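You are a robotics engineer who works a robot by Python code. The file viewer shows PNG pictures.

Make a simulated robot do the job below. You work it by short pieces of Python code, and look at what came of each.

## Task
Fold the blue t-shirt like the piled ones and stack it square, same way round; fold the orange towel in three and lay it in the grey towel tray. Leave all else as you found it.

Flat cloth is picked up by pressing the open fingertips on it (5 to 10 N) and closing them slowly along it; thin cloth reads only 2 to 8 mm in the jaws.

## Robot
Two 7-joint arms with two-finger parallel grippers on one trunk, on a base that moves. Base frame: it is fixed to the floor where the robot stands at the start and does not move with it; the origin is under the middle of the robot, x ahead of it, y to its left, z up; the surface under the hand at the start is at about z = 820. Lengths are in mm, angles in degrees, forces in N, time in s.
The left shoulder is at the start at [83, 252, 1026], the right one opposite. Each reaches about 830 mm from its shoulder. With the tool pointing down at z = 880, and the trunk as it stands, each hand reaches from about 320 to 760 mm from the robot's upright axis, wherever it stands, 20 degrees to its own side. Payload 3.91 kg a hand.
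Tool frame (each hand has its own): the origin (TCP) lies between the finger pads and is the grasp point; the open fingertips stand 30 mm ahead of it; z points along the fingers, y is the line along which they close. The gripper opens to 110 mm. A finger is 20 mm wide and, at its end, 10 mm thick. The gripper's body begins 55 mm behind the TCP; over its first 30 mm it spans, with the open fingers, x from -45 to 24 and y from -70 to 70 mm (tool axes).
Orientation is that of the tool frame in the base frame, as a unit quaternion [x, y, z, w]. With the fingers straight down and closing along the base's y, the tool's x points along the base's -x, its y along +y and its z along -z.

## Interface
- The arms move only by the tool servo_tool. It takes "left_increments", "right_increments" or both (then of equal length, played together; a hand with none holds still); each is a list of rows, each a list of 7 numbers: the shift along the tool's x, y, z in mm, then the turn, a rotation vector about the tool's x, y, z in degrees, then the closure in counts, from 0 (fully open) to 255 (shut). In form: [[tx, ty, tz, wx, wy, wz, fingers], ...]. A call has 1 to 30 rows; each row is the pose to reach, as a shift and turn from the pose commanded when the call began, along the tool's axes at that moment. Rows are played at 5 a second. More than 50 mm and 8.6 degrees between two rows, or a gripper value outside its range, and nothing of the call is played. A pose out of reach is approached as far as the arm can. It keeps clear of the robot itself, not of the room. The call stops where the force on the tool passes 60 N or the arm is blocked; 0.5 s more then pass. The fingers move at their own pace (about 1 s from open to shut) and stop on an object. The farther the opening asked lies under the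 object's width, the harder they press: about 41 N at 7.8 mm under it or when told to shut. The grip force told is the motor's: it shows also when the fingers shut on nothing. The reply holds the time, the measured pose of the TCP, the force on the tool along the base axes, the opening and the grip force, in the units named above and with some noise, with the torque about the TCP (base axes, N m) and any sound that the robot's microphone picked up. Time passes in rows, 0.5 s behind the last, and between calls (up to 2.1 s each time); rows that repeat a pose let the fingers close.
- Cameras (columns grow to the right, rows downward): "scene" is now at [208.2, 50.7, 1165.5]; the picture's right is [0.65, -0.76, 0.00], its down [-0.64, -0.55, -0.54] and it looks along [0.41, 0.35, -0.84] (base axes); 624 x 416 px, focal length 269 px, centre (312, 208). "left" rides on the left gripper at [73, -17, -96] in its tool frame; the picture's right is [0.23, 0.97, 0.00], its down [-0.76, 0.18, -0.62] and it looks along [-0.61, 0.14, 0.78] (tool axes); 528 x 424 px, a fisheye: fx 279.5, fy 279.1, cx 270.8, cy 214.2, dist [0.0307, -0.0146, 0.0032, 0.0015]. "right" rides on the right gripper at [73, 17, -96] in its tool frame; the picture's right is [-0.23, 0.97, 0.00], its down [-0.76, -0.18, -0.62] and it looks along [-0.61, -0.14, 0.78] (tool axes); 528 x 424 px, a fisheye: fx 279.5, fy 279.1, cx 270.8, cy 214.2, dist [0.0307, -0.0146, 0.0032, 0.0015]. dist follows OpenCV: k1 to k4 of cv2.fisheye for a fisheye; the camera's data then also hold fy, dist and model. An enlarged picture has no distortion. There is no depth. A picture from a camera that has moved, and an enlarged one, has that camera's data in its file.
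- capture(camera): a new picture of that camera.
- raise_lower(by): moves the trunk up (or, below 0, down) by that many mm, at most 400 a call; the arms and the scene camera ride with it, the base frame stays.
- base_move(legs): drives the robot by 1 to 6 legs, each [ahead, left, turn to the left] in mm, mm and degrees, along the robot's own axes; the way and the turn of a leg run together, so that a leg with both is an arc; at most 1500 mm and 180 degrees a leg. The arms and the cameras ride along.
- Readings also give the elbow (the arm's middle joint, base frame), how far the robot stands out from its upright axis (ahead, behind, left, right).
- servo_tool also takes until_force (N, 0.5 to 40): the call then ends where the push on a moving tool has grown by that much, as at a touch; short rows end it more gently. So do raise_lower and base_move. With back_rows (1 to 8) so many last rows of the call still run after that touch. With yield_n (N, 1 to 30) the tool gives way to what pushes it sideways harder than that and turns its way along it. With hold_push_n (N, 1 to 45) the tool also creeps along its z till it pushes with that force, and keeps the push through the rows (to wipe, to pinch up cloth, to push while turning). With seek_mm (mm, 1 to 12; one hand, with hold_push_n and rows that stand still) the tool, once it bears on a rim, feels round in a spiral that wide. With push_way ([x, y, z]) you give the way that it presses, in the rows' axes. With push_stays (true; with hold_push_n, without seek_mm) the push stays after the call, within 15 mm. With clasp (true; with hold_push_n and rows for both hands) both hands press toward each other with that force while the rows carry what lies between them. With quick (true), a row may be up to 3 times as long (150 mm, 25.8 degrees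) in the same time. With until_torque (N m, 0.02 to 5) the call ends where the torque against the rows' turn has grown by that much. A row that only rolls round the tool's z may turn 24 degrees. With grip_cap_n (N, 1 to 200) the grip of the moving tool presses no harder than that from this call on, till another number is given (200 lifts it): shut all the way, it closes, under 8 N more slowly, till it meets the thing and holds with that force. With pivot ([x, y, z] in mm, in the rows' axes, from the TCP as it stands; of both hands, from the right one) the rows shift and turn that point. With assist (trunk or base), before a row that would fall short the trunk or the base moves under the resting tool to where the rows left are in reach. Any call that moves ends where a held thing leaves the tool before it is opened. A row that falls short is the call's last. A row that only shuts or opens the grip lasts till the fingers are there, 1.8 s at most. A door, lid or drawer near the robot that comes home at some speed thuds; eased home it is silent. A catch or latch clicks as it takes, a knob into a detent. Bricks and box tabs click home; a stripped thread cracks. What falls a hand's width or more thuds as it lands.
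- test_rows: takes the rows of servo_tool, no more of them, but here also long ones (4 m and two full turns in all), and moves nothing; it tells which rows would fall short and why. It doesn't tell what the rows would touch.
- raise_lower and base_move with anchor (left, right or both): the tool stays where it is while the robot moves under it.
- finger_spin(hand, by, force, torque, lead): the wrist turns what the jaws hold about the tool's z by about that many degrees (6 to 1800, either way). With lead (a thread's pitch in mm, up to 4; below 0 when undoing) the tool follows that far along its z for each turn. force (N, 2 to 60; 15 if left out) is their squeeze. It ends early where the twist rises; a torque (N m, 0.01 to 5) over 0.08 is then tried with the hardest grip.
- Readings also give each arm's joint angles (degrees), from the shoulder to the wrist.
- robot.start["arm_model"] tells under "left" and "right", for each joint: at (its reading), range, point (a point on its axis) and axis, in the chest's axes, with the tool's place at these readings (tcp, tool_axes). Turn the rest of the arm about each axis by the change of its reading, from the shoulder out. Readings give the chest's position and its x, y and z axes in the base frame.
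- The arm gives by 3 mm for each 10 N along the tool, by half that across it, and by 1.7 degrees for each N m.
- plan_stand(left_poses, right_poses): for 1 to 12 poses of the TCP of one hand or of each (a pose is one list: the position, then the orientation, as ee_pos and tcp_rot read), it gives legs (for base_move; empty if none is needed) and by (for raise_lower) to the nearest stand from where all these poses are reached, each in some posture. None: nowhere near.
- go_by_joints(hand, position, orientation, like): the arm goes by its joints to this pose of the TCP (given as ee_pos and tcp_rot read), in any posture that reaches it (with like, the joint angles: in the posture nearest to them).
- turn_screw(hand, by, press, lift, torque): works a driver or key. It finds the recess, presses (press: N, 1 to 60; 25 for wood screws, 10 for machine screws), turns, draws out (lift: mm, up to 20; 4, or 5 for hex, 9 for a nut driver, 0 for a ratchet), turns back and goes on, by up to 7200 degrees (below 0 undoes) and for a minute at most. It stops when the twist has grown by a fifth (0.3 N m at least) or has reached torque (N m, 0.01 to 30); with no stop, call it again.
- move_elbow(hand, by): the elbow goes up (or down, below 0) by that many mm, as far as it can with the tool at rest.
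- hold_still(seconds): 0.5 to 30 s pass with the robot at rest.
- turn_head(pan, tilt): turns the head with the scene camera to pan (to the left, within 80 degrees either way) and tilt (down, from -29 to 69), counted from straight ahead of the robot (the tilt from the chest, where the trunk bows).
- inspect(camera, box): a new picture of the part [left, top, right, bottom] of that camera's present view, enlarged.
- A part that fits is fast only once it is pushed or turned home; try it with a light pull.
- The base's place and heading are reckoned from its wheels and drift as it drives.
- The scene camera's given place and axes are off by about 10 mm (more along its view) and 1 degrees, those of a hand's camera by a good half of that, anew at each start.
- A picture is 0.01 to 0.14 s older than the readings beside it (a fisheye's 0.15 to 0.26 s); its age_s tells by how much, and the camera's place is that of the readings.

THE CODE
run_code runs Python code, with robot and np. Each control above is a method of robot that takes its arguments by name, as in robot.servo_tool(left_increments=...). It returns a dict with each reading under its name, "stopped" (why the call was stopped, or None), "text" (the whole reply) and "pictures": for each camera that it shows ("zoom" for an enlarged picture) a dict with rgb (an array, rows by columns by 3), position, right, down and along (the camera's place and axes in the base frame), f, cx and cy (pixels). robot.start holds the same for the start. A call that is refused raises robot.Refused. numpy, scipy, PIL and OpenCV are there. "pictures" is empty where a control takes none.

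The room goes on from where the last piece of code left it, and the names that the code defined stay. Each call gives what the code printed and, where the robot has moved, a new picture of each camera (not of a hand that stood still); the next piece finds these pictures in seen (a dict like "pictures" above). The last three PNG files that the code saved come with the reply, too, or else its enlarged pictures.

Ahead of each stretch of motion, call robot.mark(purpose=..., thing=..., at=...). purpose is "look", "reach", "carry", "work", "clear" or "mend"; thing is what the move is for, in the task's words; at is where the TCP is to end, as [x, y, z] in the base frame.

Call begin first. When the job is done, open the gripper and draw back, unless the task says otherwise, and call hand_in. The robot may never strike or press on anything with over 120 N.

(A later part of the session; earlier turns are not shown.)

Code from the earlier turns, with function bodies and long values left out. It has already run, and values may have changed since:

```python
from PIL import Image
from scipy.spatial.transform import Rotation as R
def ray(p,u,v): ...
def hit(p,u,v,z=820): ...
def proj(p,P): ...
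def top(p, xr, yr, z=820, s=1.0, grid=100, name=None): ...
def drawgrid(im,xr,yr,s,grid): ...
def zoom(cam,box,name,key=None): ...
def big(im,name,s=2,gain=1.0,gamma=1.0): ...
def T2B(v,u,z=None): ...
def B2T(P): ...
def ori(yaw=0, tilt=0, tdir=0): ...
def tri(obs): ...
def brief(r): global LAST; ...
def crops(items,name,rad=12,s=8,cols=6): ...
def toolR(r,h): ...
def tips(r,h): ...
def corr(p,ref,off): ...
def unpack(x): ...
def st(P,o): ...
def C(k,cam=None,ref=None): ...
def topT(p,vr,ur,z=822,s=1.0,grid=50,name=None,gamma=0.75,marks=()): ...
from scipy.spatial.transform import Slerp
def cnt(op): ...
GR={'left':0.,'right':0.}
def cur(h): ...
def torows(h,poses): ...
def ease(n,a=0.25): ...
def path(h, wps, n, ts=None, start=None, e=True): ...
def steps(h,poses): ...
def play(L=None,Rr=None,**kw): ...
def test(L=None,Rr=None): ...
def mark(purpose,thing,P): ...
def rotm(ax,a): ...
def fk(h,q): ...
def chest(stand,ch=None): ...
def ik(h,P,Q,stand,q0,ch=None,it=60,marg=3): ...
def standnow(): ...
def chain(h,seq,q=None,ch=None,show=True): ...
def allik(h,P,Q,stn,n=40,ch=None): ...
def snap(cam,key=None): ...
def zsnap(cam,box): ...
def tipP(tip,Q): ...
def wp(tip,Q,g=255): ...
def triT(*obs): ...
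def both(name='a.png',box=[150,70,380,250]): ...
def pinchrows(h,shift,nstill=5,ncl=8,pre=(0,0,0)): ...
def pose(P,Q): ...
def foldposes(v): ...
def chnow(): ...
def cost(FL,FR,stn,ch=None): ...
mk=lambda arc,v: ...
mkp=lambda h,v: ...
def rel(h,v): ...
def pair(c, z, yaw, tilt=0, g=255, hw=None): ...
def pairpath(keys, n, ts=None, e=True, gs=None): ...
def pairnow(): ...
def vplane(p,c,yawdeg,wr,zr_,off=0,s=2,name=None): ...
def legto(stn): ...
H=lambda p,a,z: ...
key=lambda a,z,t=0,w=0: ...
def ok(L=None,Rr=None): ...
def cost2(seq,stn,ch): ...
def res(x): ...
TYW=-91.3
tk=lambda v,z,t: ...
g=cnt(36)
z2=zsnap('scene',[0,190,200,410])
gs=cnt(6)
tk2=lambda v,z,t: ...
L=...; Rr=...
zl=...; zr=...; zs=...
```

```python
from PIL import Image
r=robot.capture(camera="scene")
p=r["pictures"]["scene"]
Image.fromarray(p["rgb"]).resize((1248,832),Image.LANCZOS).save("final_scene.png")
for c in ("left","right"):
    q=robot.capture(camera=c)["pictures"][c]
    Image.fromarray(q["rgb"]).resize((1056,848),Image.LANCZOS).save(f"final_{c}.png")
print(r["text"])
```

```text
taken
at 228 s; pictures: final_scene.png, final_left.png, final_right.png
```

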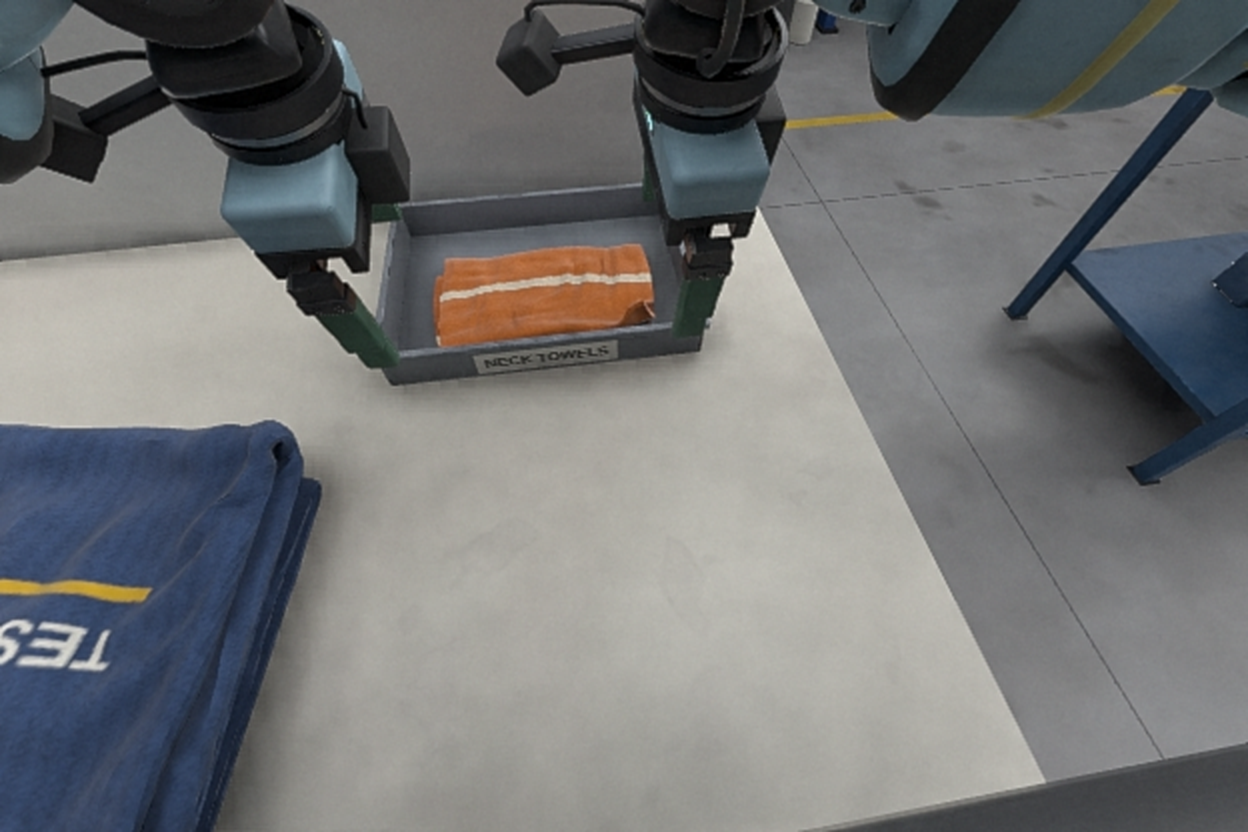

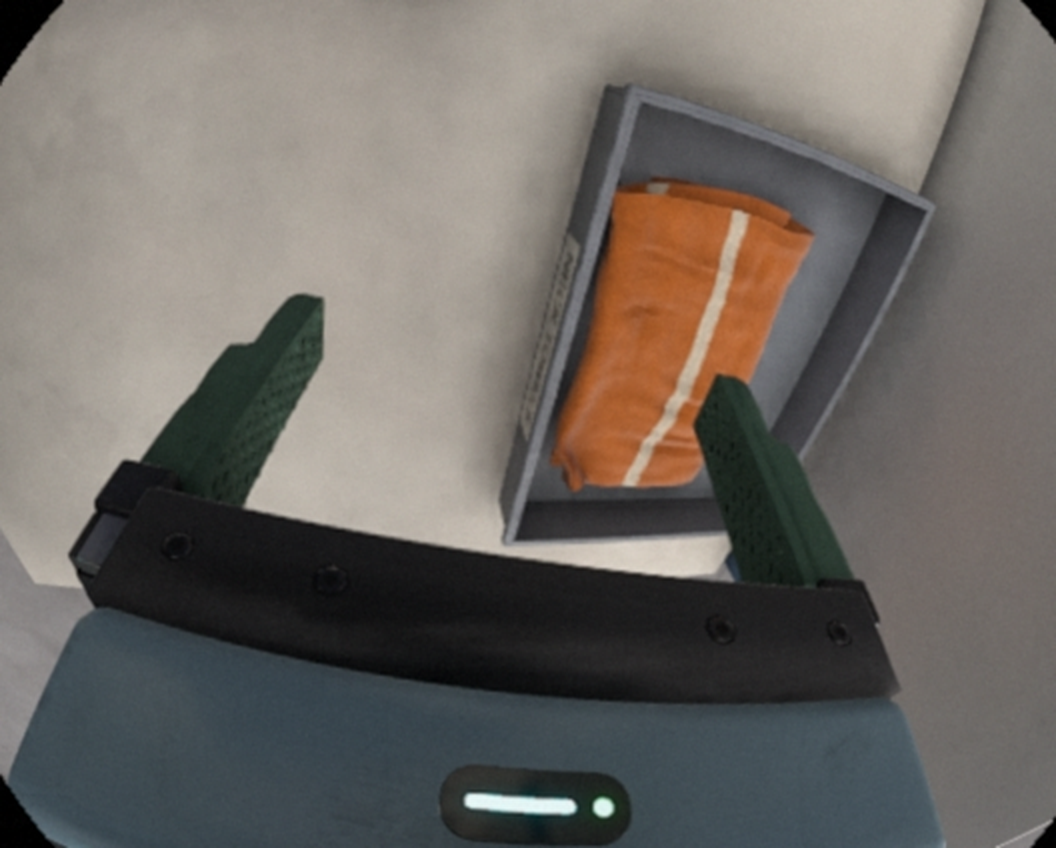

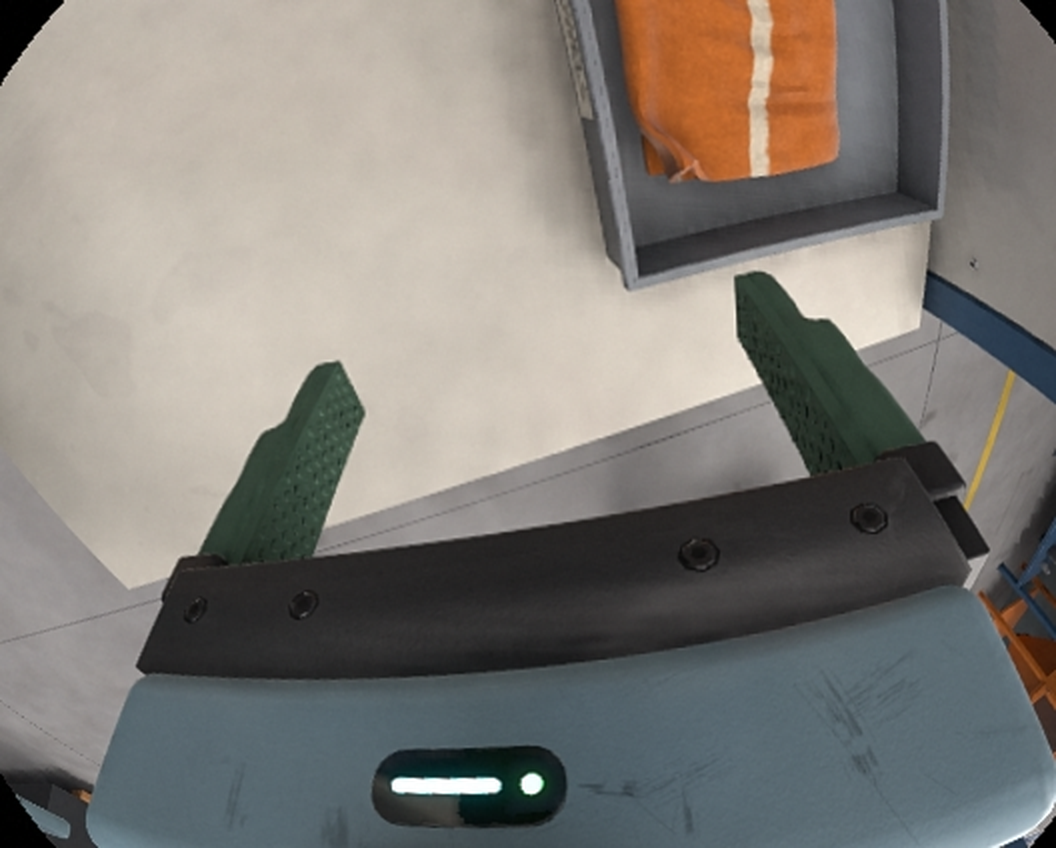

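```python
z=robot.inspect(camera="right",box=[300,30,400,110])["pictures"]["zoom"]
Image.fromarray(z["rgb"]).save("z1.png")
z=robot.inspect(camera="scene",box=[200,95,360,200])["pictures"]["zoom"]
Image.fromarray(z["rgb"]).save("z2.png")
z=robot.inspect(camera="left",box=[250,70,440,270])["pictures"]["zoom"]
Image.fromarray(z["rgb"]).save("z3.png")
```

```text
at 228 s; pictures: z1.png, z2.png, z3.png
```

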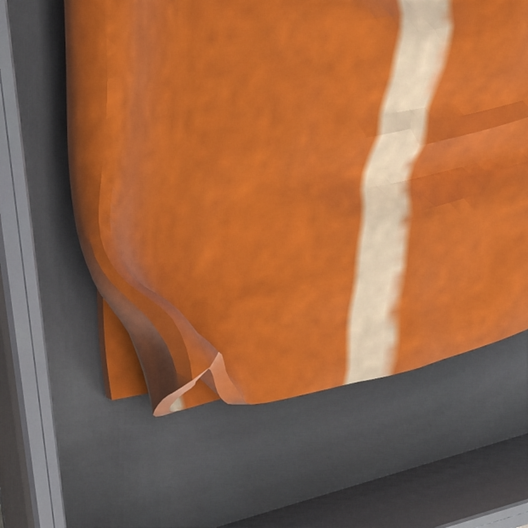

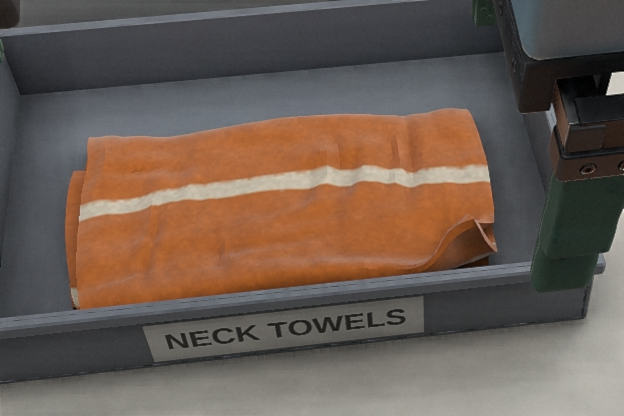

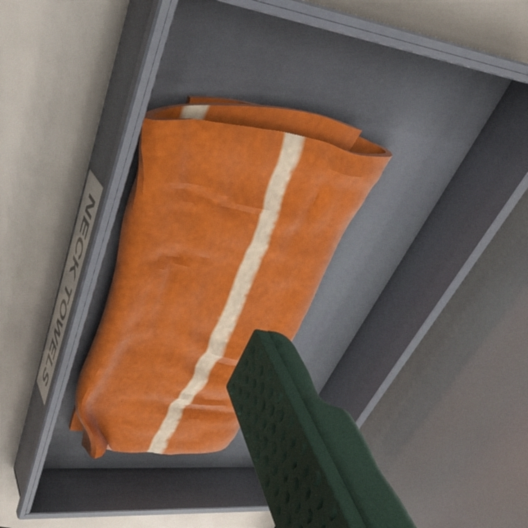

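```python
import inspect as _i
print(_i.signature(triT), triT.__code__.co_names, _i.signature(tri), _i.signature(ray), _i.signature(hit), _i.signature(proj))
zr=zsnap("right",[310,50,380,110]); zs=zsnap("scene",[300,135,340,170]); zl=zsnap("left",[265,210,315,260])
for n,z in (("z1.png",zr),("z2.png",zs),("z3.png",zl)):
    Image.fromarray(z["rgb"]).save(n); print(n,z["rgb"].shape, B2T(np.array(z["position"])))
for h in ("left","right"):
    P,Q=cur(h); print(h,P,Q.as_matrix().round(2))
print((ori(TYW).inv()*cur("right")[1]).as_rotvec(degrees=True))
print(GR)
```

```text
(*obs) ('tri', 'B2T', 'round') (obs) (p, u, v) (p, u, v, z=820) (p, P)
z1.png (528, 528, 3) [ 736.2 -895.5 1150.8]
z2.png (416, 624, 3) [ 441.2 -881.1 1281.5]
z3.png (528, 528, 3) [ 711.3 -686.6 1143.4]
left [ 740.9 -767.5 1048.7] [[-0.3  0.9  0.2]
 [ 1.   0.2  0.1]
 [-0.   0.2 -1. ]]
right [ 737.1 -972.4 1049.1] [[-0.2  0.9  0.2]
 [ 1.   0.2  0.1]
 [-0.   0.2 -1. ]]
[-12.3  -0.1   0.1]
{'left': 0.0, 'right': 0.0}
at 228 s; pictures: z1.png, z2.png, z3.png
```

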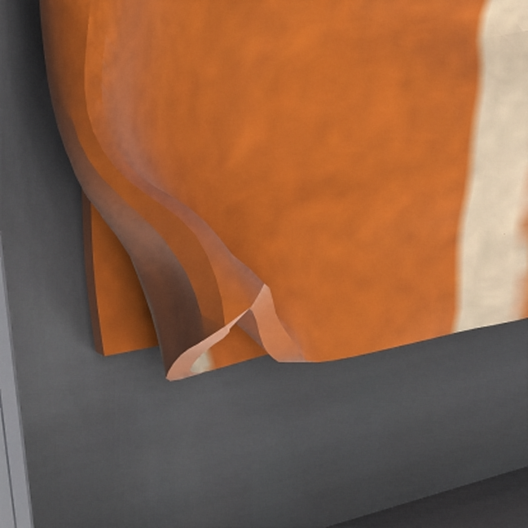

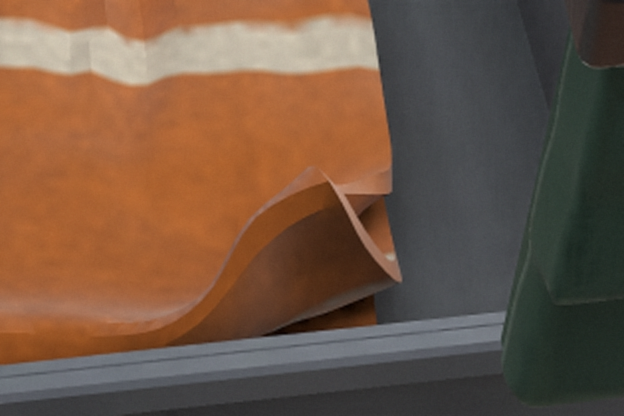

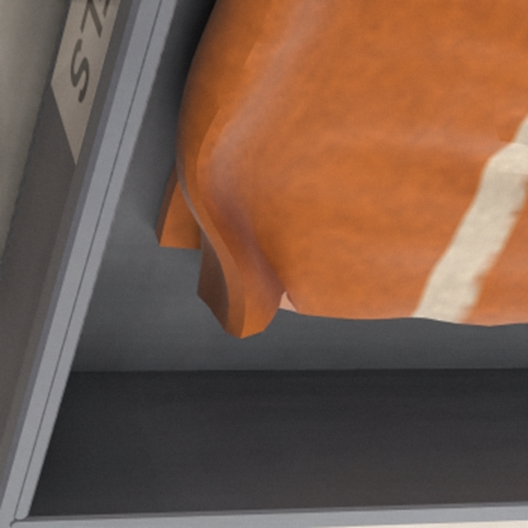

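```python
print("peak",triT((zr,265,285),(zs,312,167),(zl,265,330)))
print("peak2",triT((zr,265,285),(zs,312,167)))
print("corner",triT((zr,168,380),(zs,400,280),(zl,198,293)))
print("foot",triT((zr,305,362),(zs,390,170),(zl,298,312)))
print("bottomcorner",triT((zr,104,355),(zl,160,245)))
```

```text
peak (array([ 865.5, -976.3,  866.5]), [2.1, 2.0, 1.4])
peak2 (array([ 871.4, -977.8,  857.9]), [0.1, 0.1])
corner (array([ 860.3, -993.7,  838.4]), [0.2, 1.4, 1.2])
foot (array([ 885.3, -997.1,  842.2]), [0.4, 1.1, 0.8])
bottomcorner (array([ 852.5, -988.3,  829.5]), [0.2, 0.2])
at 228 s; pictures: none, as the robot has not moved
```

```python
Q0=ori(TYW); Qc=cur("right")[1]
Qm=Slerp([0,1],R.concatenate([Qc,Q0]))(0.7)
W=[wp((850,-956,950),Qm,255),wp((888,-953,866),Q0,255)]
Pz=path("right",W,10)
print(steps("right",Pz)); 
print([ (np.round(p[0]).tolist(),round(float(p[2]))) for p in Pz])
print(ok(None,Pz))
```

```text
[29.4  1.8]
[([747.0, -971.0, 1046.0], 19), ([769.0, -967.0, 1038.0], 59), ([795.0, -963.0, 1025.0], 113), ([818.0, -960.0, 1009.0], 167), ([837.0, -957.0, 992.0], 220), ([854.0, -955.0, 973.0], 255), ([868.0, -954.0, 950.0], 255), ([879.0, -953.0, 925.0], 255), ([886.0, -953.0, 905.0], 255), ([888.0, -953.0, 896.0], 255)]
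every row is in reach
True
at 228 s; pictures: scene
```

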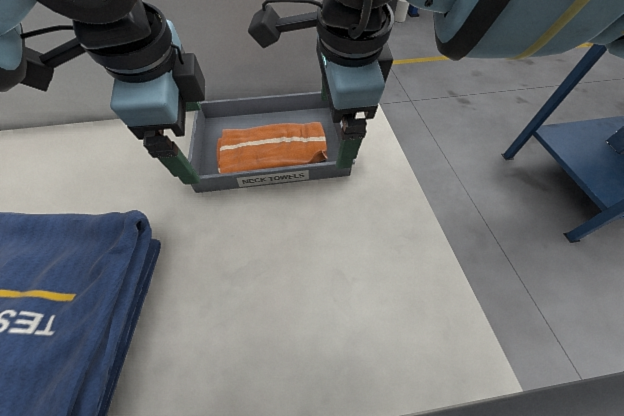

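```python
mark("mend","orange towel",Pz[-1][0])
r=play(None,Pz,until_force=None) if False else play(None,Pz)
zr=zsnap("right",[150,110,370,330]); zs=zsnap("scene",[270,110,370,185]); zl=zsnap("left",[240,170,340,280])
for n,z in (("z1.png",zr),("z2.png",zs),("z3.png",zl)):
    Image.fromarray(z["rgb"]).save(n)
print(cur("right")[0])
```

```text
t 230.0 stop None base [467.9, -756.0, 15.0] chest [506.4, -743.6, 1150.6]
  left T [ 740.6 -767.7 1049. ] F [-0.4, 0.5, -0.7] open 109.6 grip 0.0 q [126.7, 29.3, -86.7, 104.7, 89.1, -92.7, -14.4]
  right T [ 887.9 -953.4  896.3] F [0.2, 0.2, -0.4] open 0.0 grip 32.0 q [110.6, 4.2, -89.0, 41.8, -93.9, 85.9, -52.4]
   ["right joints allow a turn about the tool's z of: [220.0, -120.0]"]
[ 887.9 -953.4  896.3]
at 230 s; pictures: scene, right, z1.png, z2.png, z3.png
```

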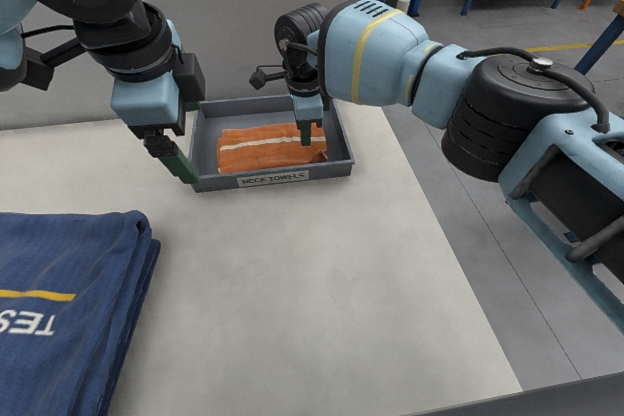

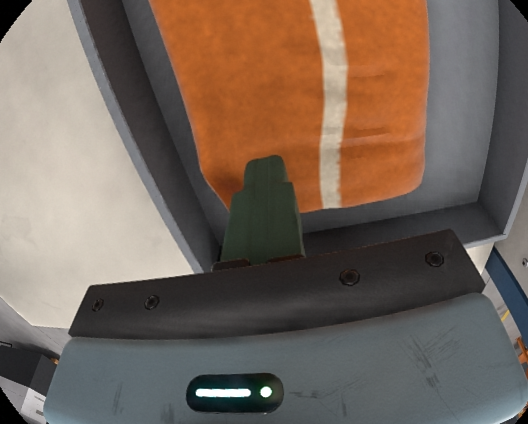

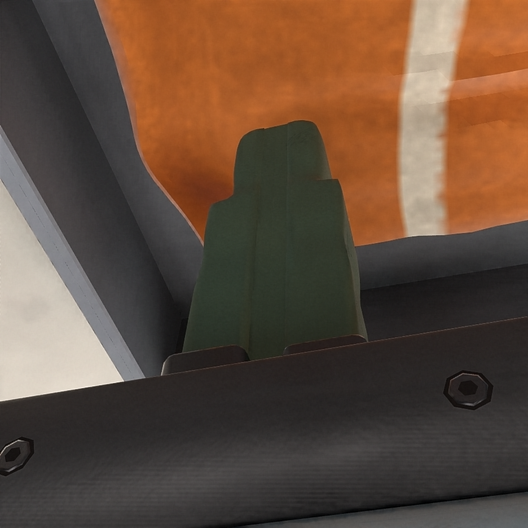

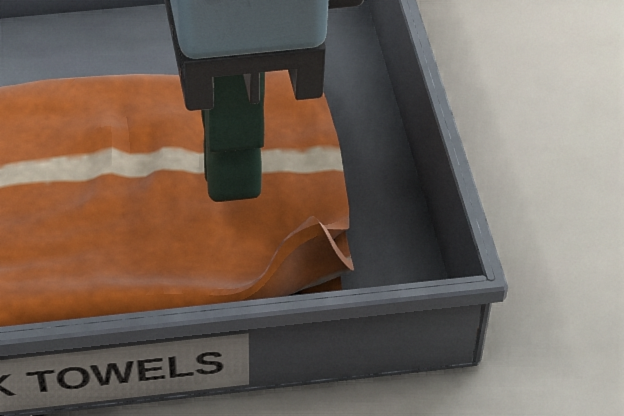

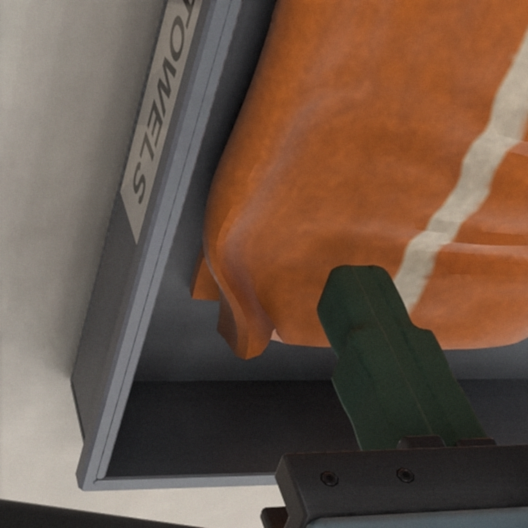

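```python
print("tip near-left corner (nom 879,-944,866)",triT((zs,209,200),(zl,333,266)))
print("peak",triT((zs,313,216),(zl,265,350)))
print("peak b",triT((zs,322,223),(zl,248,359)))
print("corner",triT((zs,353,269),(zl,218,330)))
print("foot",triT((zs,349,222),(zl,288,343)))
print("stripe end",triT((zs,341,158),(zl,385,348)))
print("stripe kink",triT((zs,112,160),(zl,480,170)))
```

```text
tip near-left corner (nom 879,-944,866) (array([ 877.7, -937.9,  868.3]), [0.4, 0.4])
peak (array([ 865.7, -977.6,  865.4]), [1.2, 1.2])
peak b (array([ 859.9, -979.9,  867. ]), [1.3, 1.3])
corner (array([ 859.4, -993.6,  839.8]), [1.4, 1.4])
foot (array([ 885.6, -997.7,  841.6]), [2.5, 2.5])
stripe end (array([  926.1, -1002.8,   839.8]), [2.5, 2.5])
stripe kink (array([ 919. , -904. ,  859.5]), [1.7, 1.7])
at 230 s; pictures: none, as the robot has not moved
```

```python
W=[wp((885,-962,851),Q0,255),wp((869,-986,846),Q0,255),wp((864,-991,836),Q0,255),wp((864,-991,822),Q0,255)]
Pz=path("right",W,14,e=False)
print(steps("right",Pz),[np.round(p[0]).tolist() for p in Pz])
mark("mend","orange towel",Pz[-1][0])
r=play(None,Pz,until_force=4)
zs=zsnap("scene",[270,110,370,185]); zl=zsnap("left",[240,170,340,280])
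for n,z in (("z2.png",zs),("z3.png",zl)):
    Image.fromarray(z["rgb"]).save(n)
```

```text
[6.2 0.1] [[887.0, -955.0, 891.0], [887.0, -958.0, 885.0], [885.0, -961.0, 882.0], [884.0, -964.0, 880.0], [882.0, -968.0, 879.0], [878.0, -973.0, 879.0], [875.0, -978.0, 878.0], [872.0, -983.0, 877.0], [869.0, -986.0, 876.0], [866.0, -989.0, 873.0], [864.0, -991.0, 868.0], [864.0, -991.0, 863.0], [864.0, -991.0, 858.0], [864.0, -991.0, 852.0]]
t 233.5 stop stopped in row 14 (right hand): the force on the tool changed by as much as was asked; the commanded pose now lies on the row's line, as far along as the tool got base [467.9, -756.0, 15.0] chest [506.1, -743.7, 1150.6]
  left T [ 740.3 -767.6 1048.9] F [-0.6, 0.8, -0.5] open 109.6 grip 0.0 q [126.7, 29.3, -86.7, 104.6, 89.1, -92.7, -14.4]
  right T [ 863.4 -990.3  864.2] F [0.9, 0.3, 2.8] open 0.0 grip 31.7 q [107.8, 14.2, -90.4, 56.7, -95.7, 83.5, -47.2]
   ["right joints allow a turn about the tool's z of: [220.0, -120.0]", "stopped in row 14 (right hand): the force on the tool changed by as much as was asked; the commanded pose now lies on the row's line, as far along as the tool got"]
at 233 s; pictures: scene, right, z2.png, z3.png
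```

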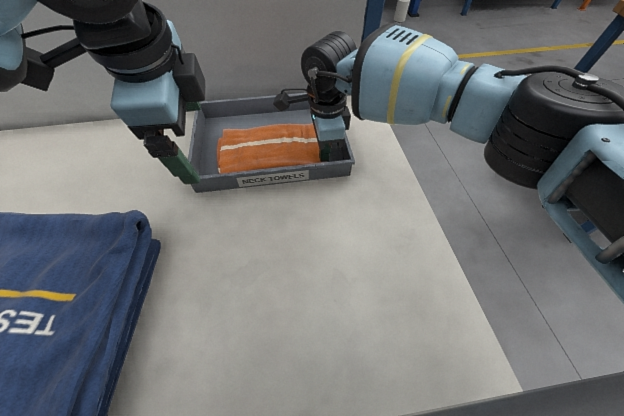

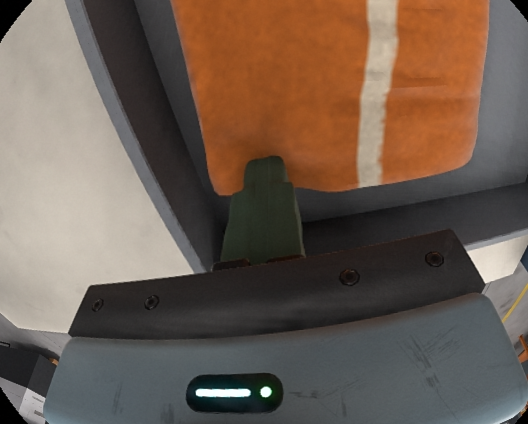

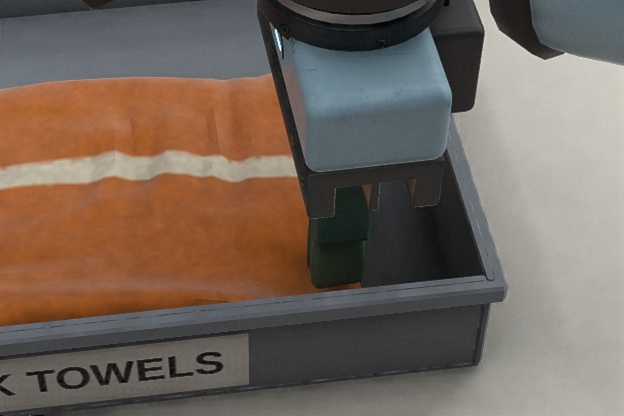

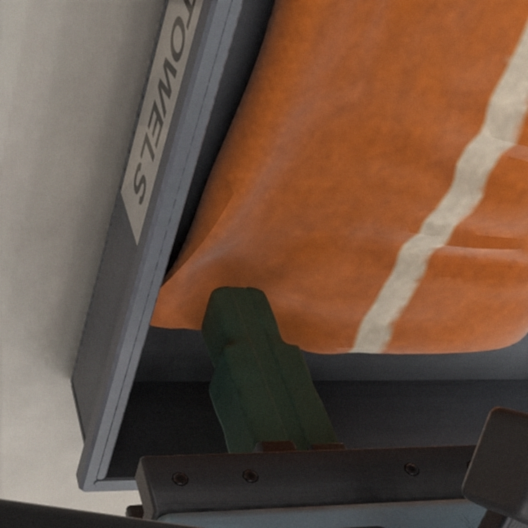

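```python
W=[wp((864,-990,880),Q0,255),wp((850,-987,930),Q0,255),wp((745,-972,1019),Qc,0)]
Pz=path("right",W,12)
print(steps("right",Pz),[(np.round(p[0]).tolist(),round(float(p[2]))) for p in Pz])
mark("clear","orange towel",Pz[-1][0])
r=play(None,Pz)
zs=zsnap("scene",[200,95,360,200]); zl=zsnap("left",[250,70,440,270]); zr=zsnap("right",[260,0,480,160])
for n,z in (("z1.png",zr),("z2.png",zs),("z3.png",zl)):
    Image.fromarray(z["rgb"]).save(n)
```

```text
[26.2  2.1] [([864.0, -990.0, 872.0], 255), ([864.0, -990.0, 888.0], 255), ([864.0, -990.0, 912.0], 255), ([859.0, -989.0, 937.0], 255), ([850.0, -987.0, 959.0], 255), ([839.0, -985.0, 978.0], 212), ([825.0, -983.0, 996.0], 168), ([806.0, -980.0, 1013.0], 123), ([785.0, -978.0, 1028.0], 79), ([762.0, -975.0, 1039.0], 38), ([746.0, -973.0, 1046.0], 12), ([739.0, -972.0, 1048.0], 0)]
t 236.8 stop None base [467.9, -756.0, 15.0] chest [506.5, -743.6, 1150.6]
  left T [ 740.7 -767.6 1048.9] F [-0.5, 0.8, -0.3] open 109.6 grip 0.1 q [126.7, 29.3, -86.7, 104.7, 89.1, -92.7, -14.4]
  right T [ 739.6 -972.9 1047. ] F [0.0, 0.3, -0.2] open 110.0 grip 0.0 q [123.3, 29.8, -82.9, 104.4, -93.5, 95.5, -16.1]
   ["right joints allow a turn about the tool's z of: [190.0, -150.0]"]
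at 237 s; pictures: scene, right, z1.png, z2.png, z3.png
```

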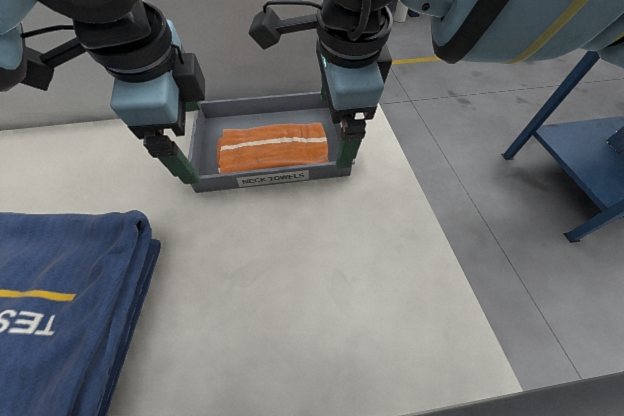

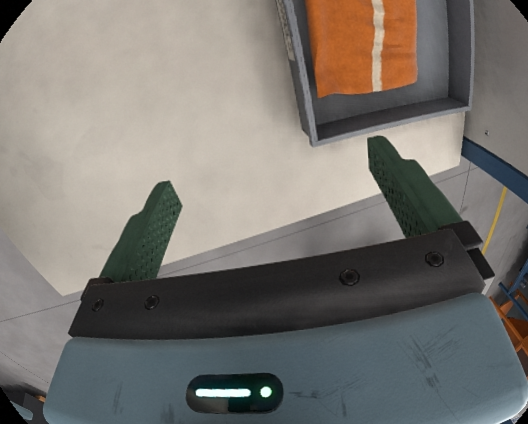

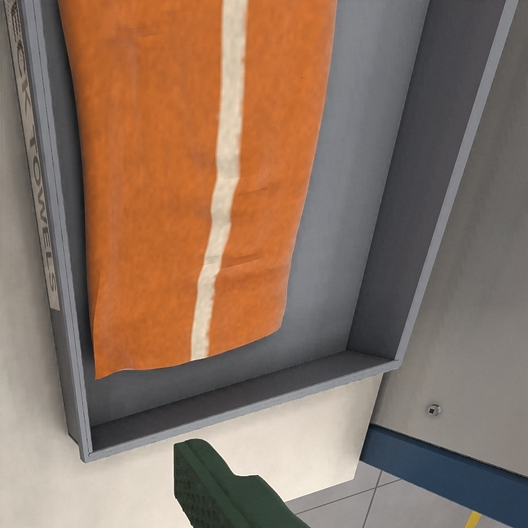

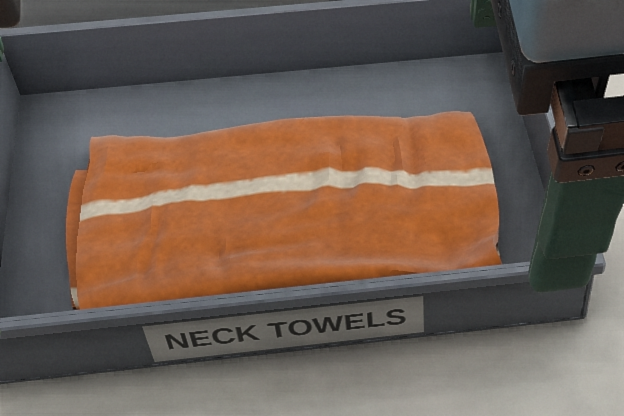

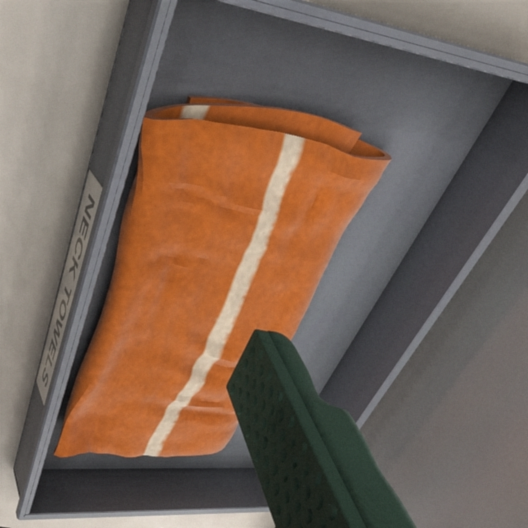

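Request:
hand_in()

```text
Handed in.
```

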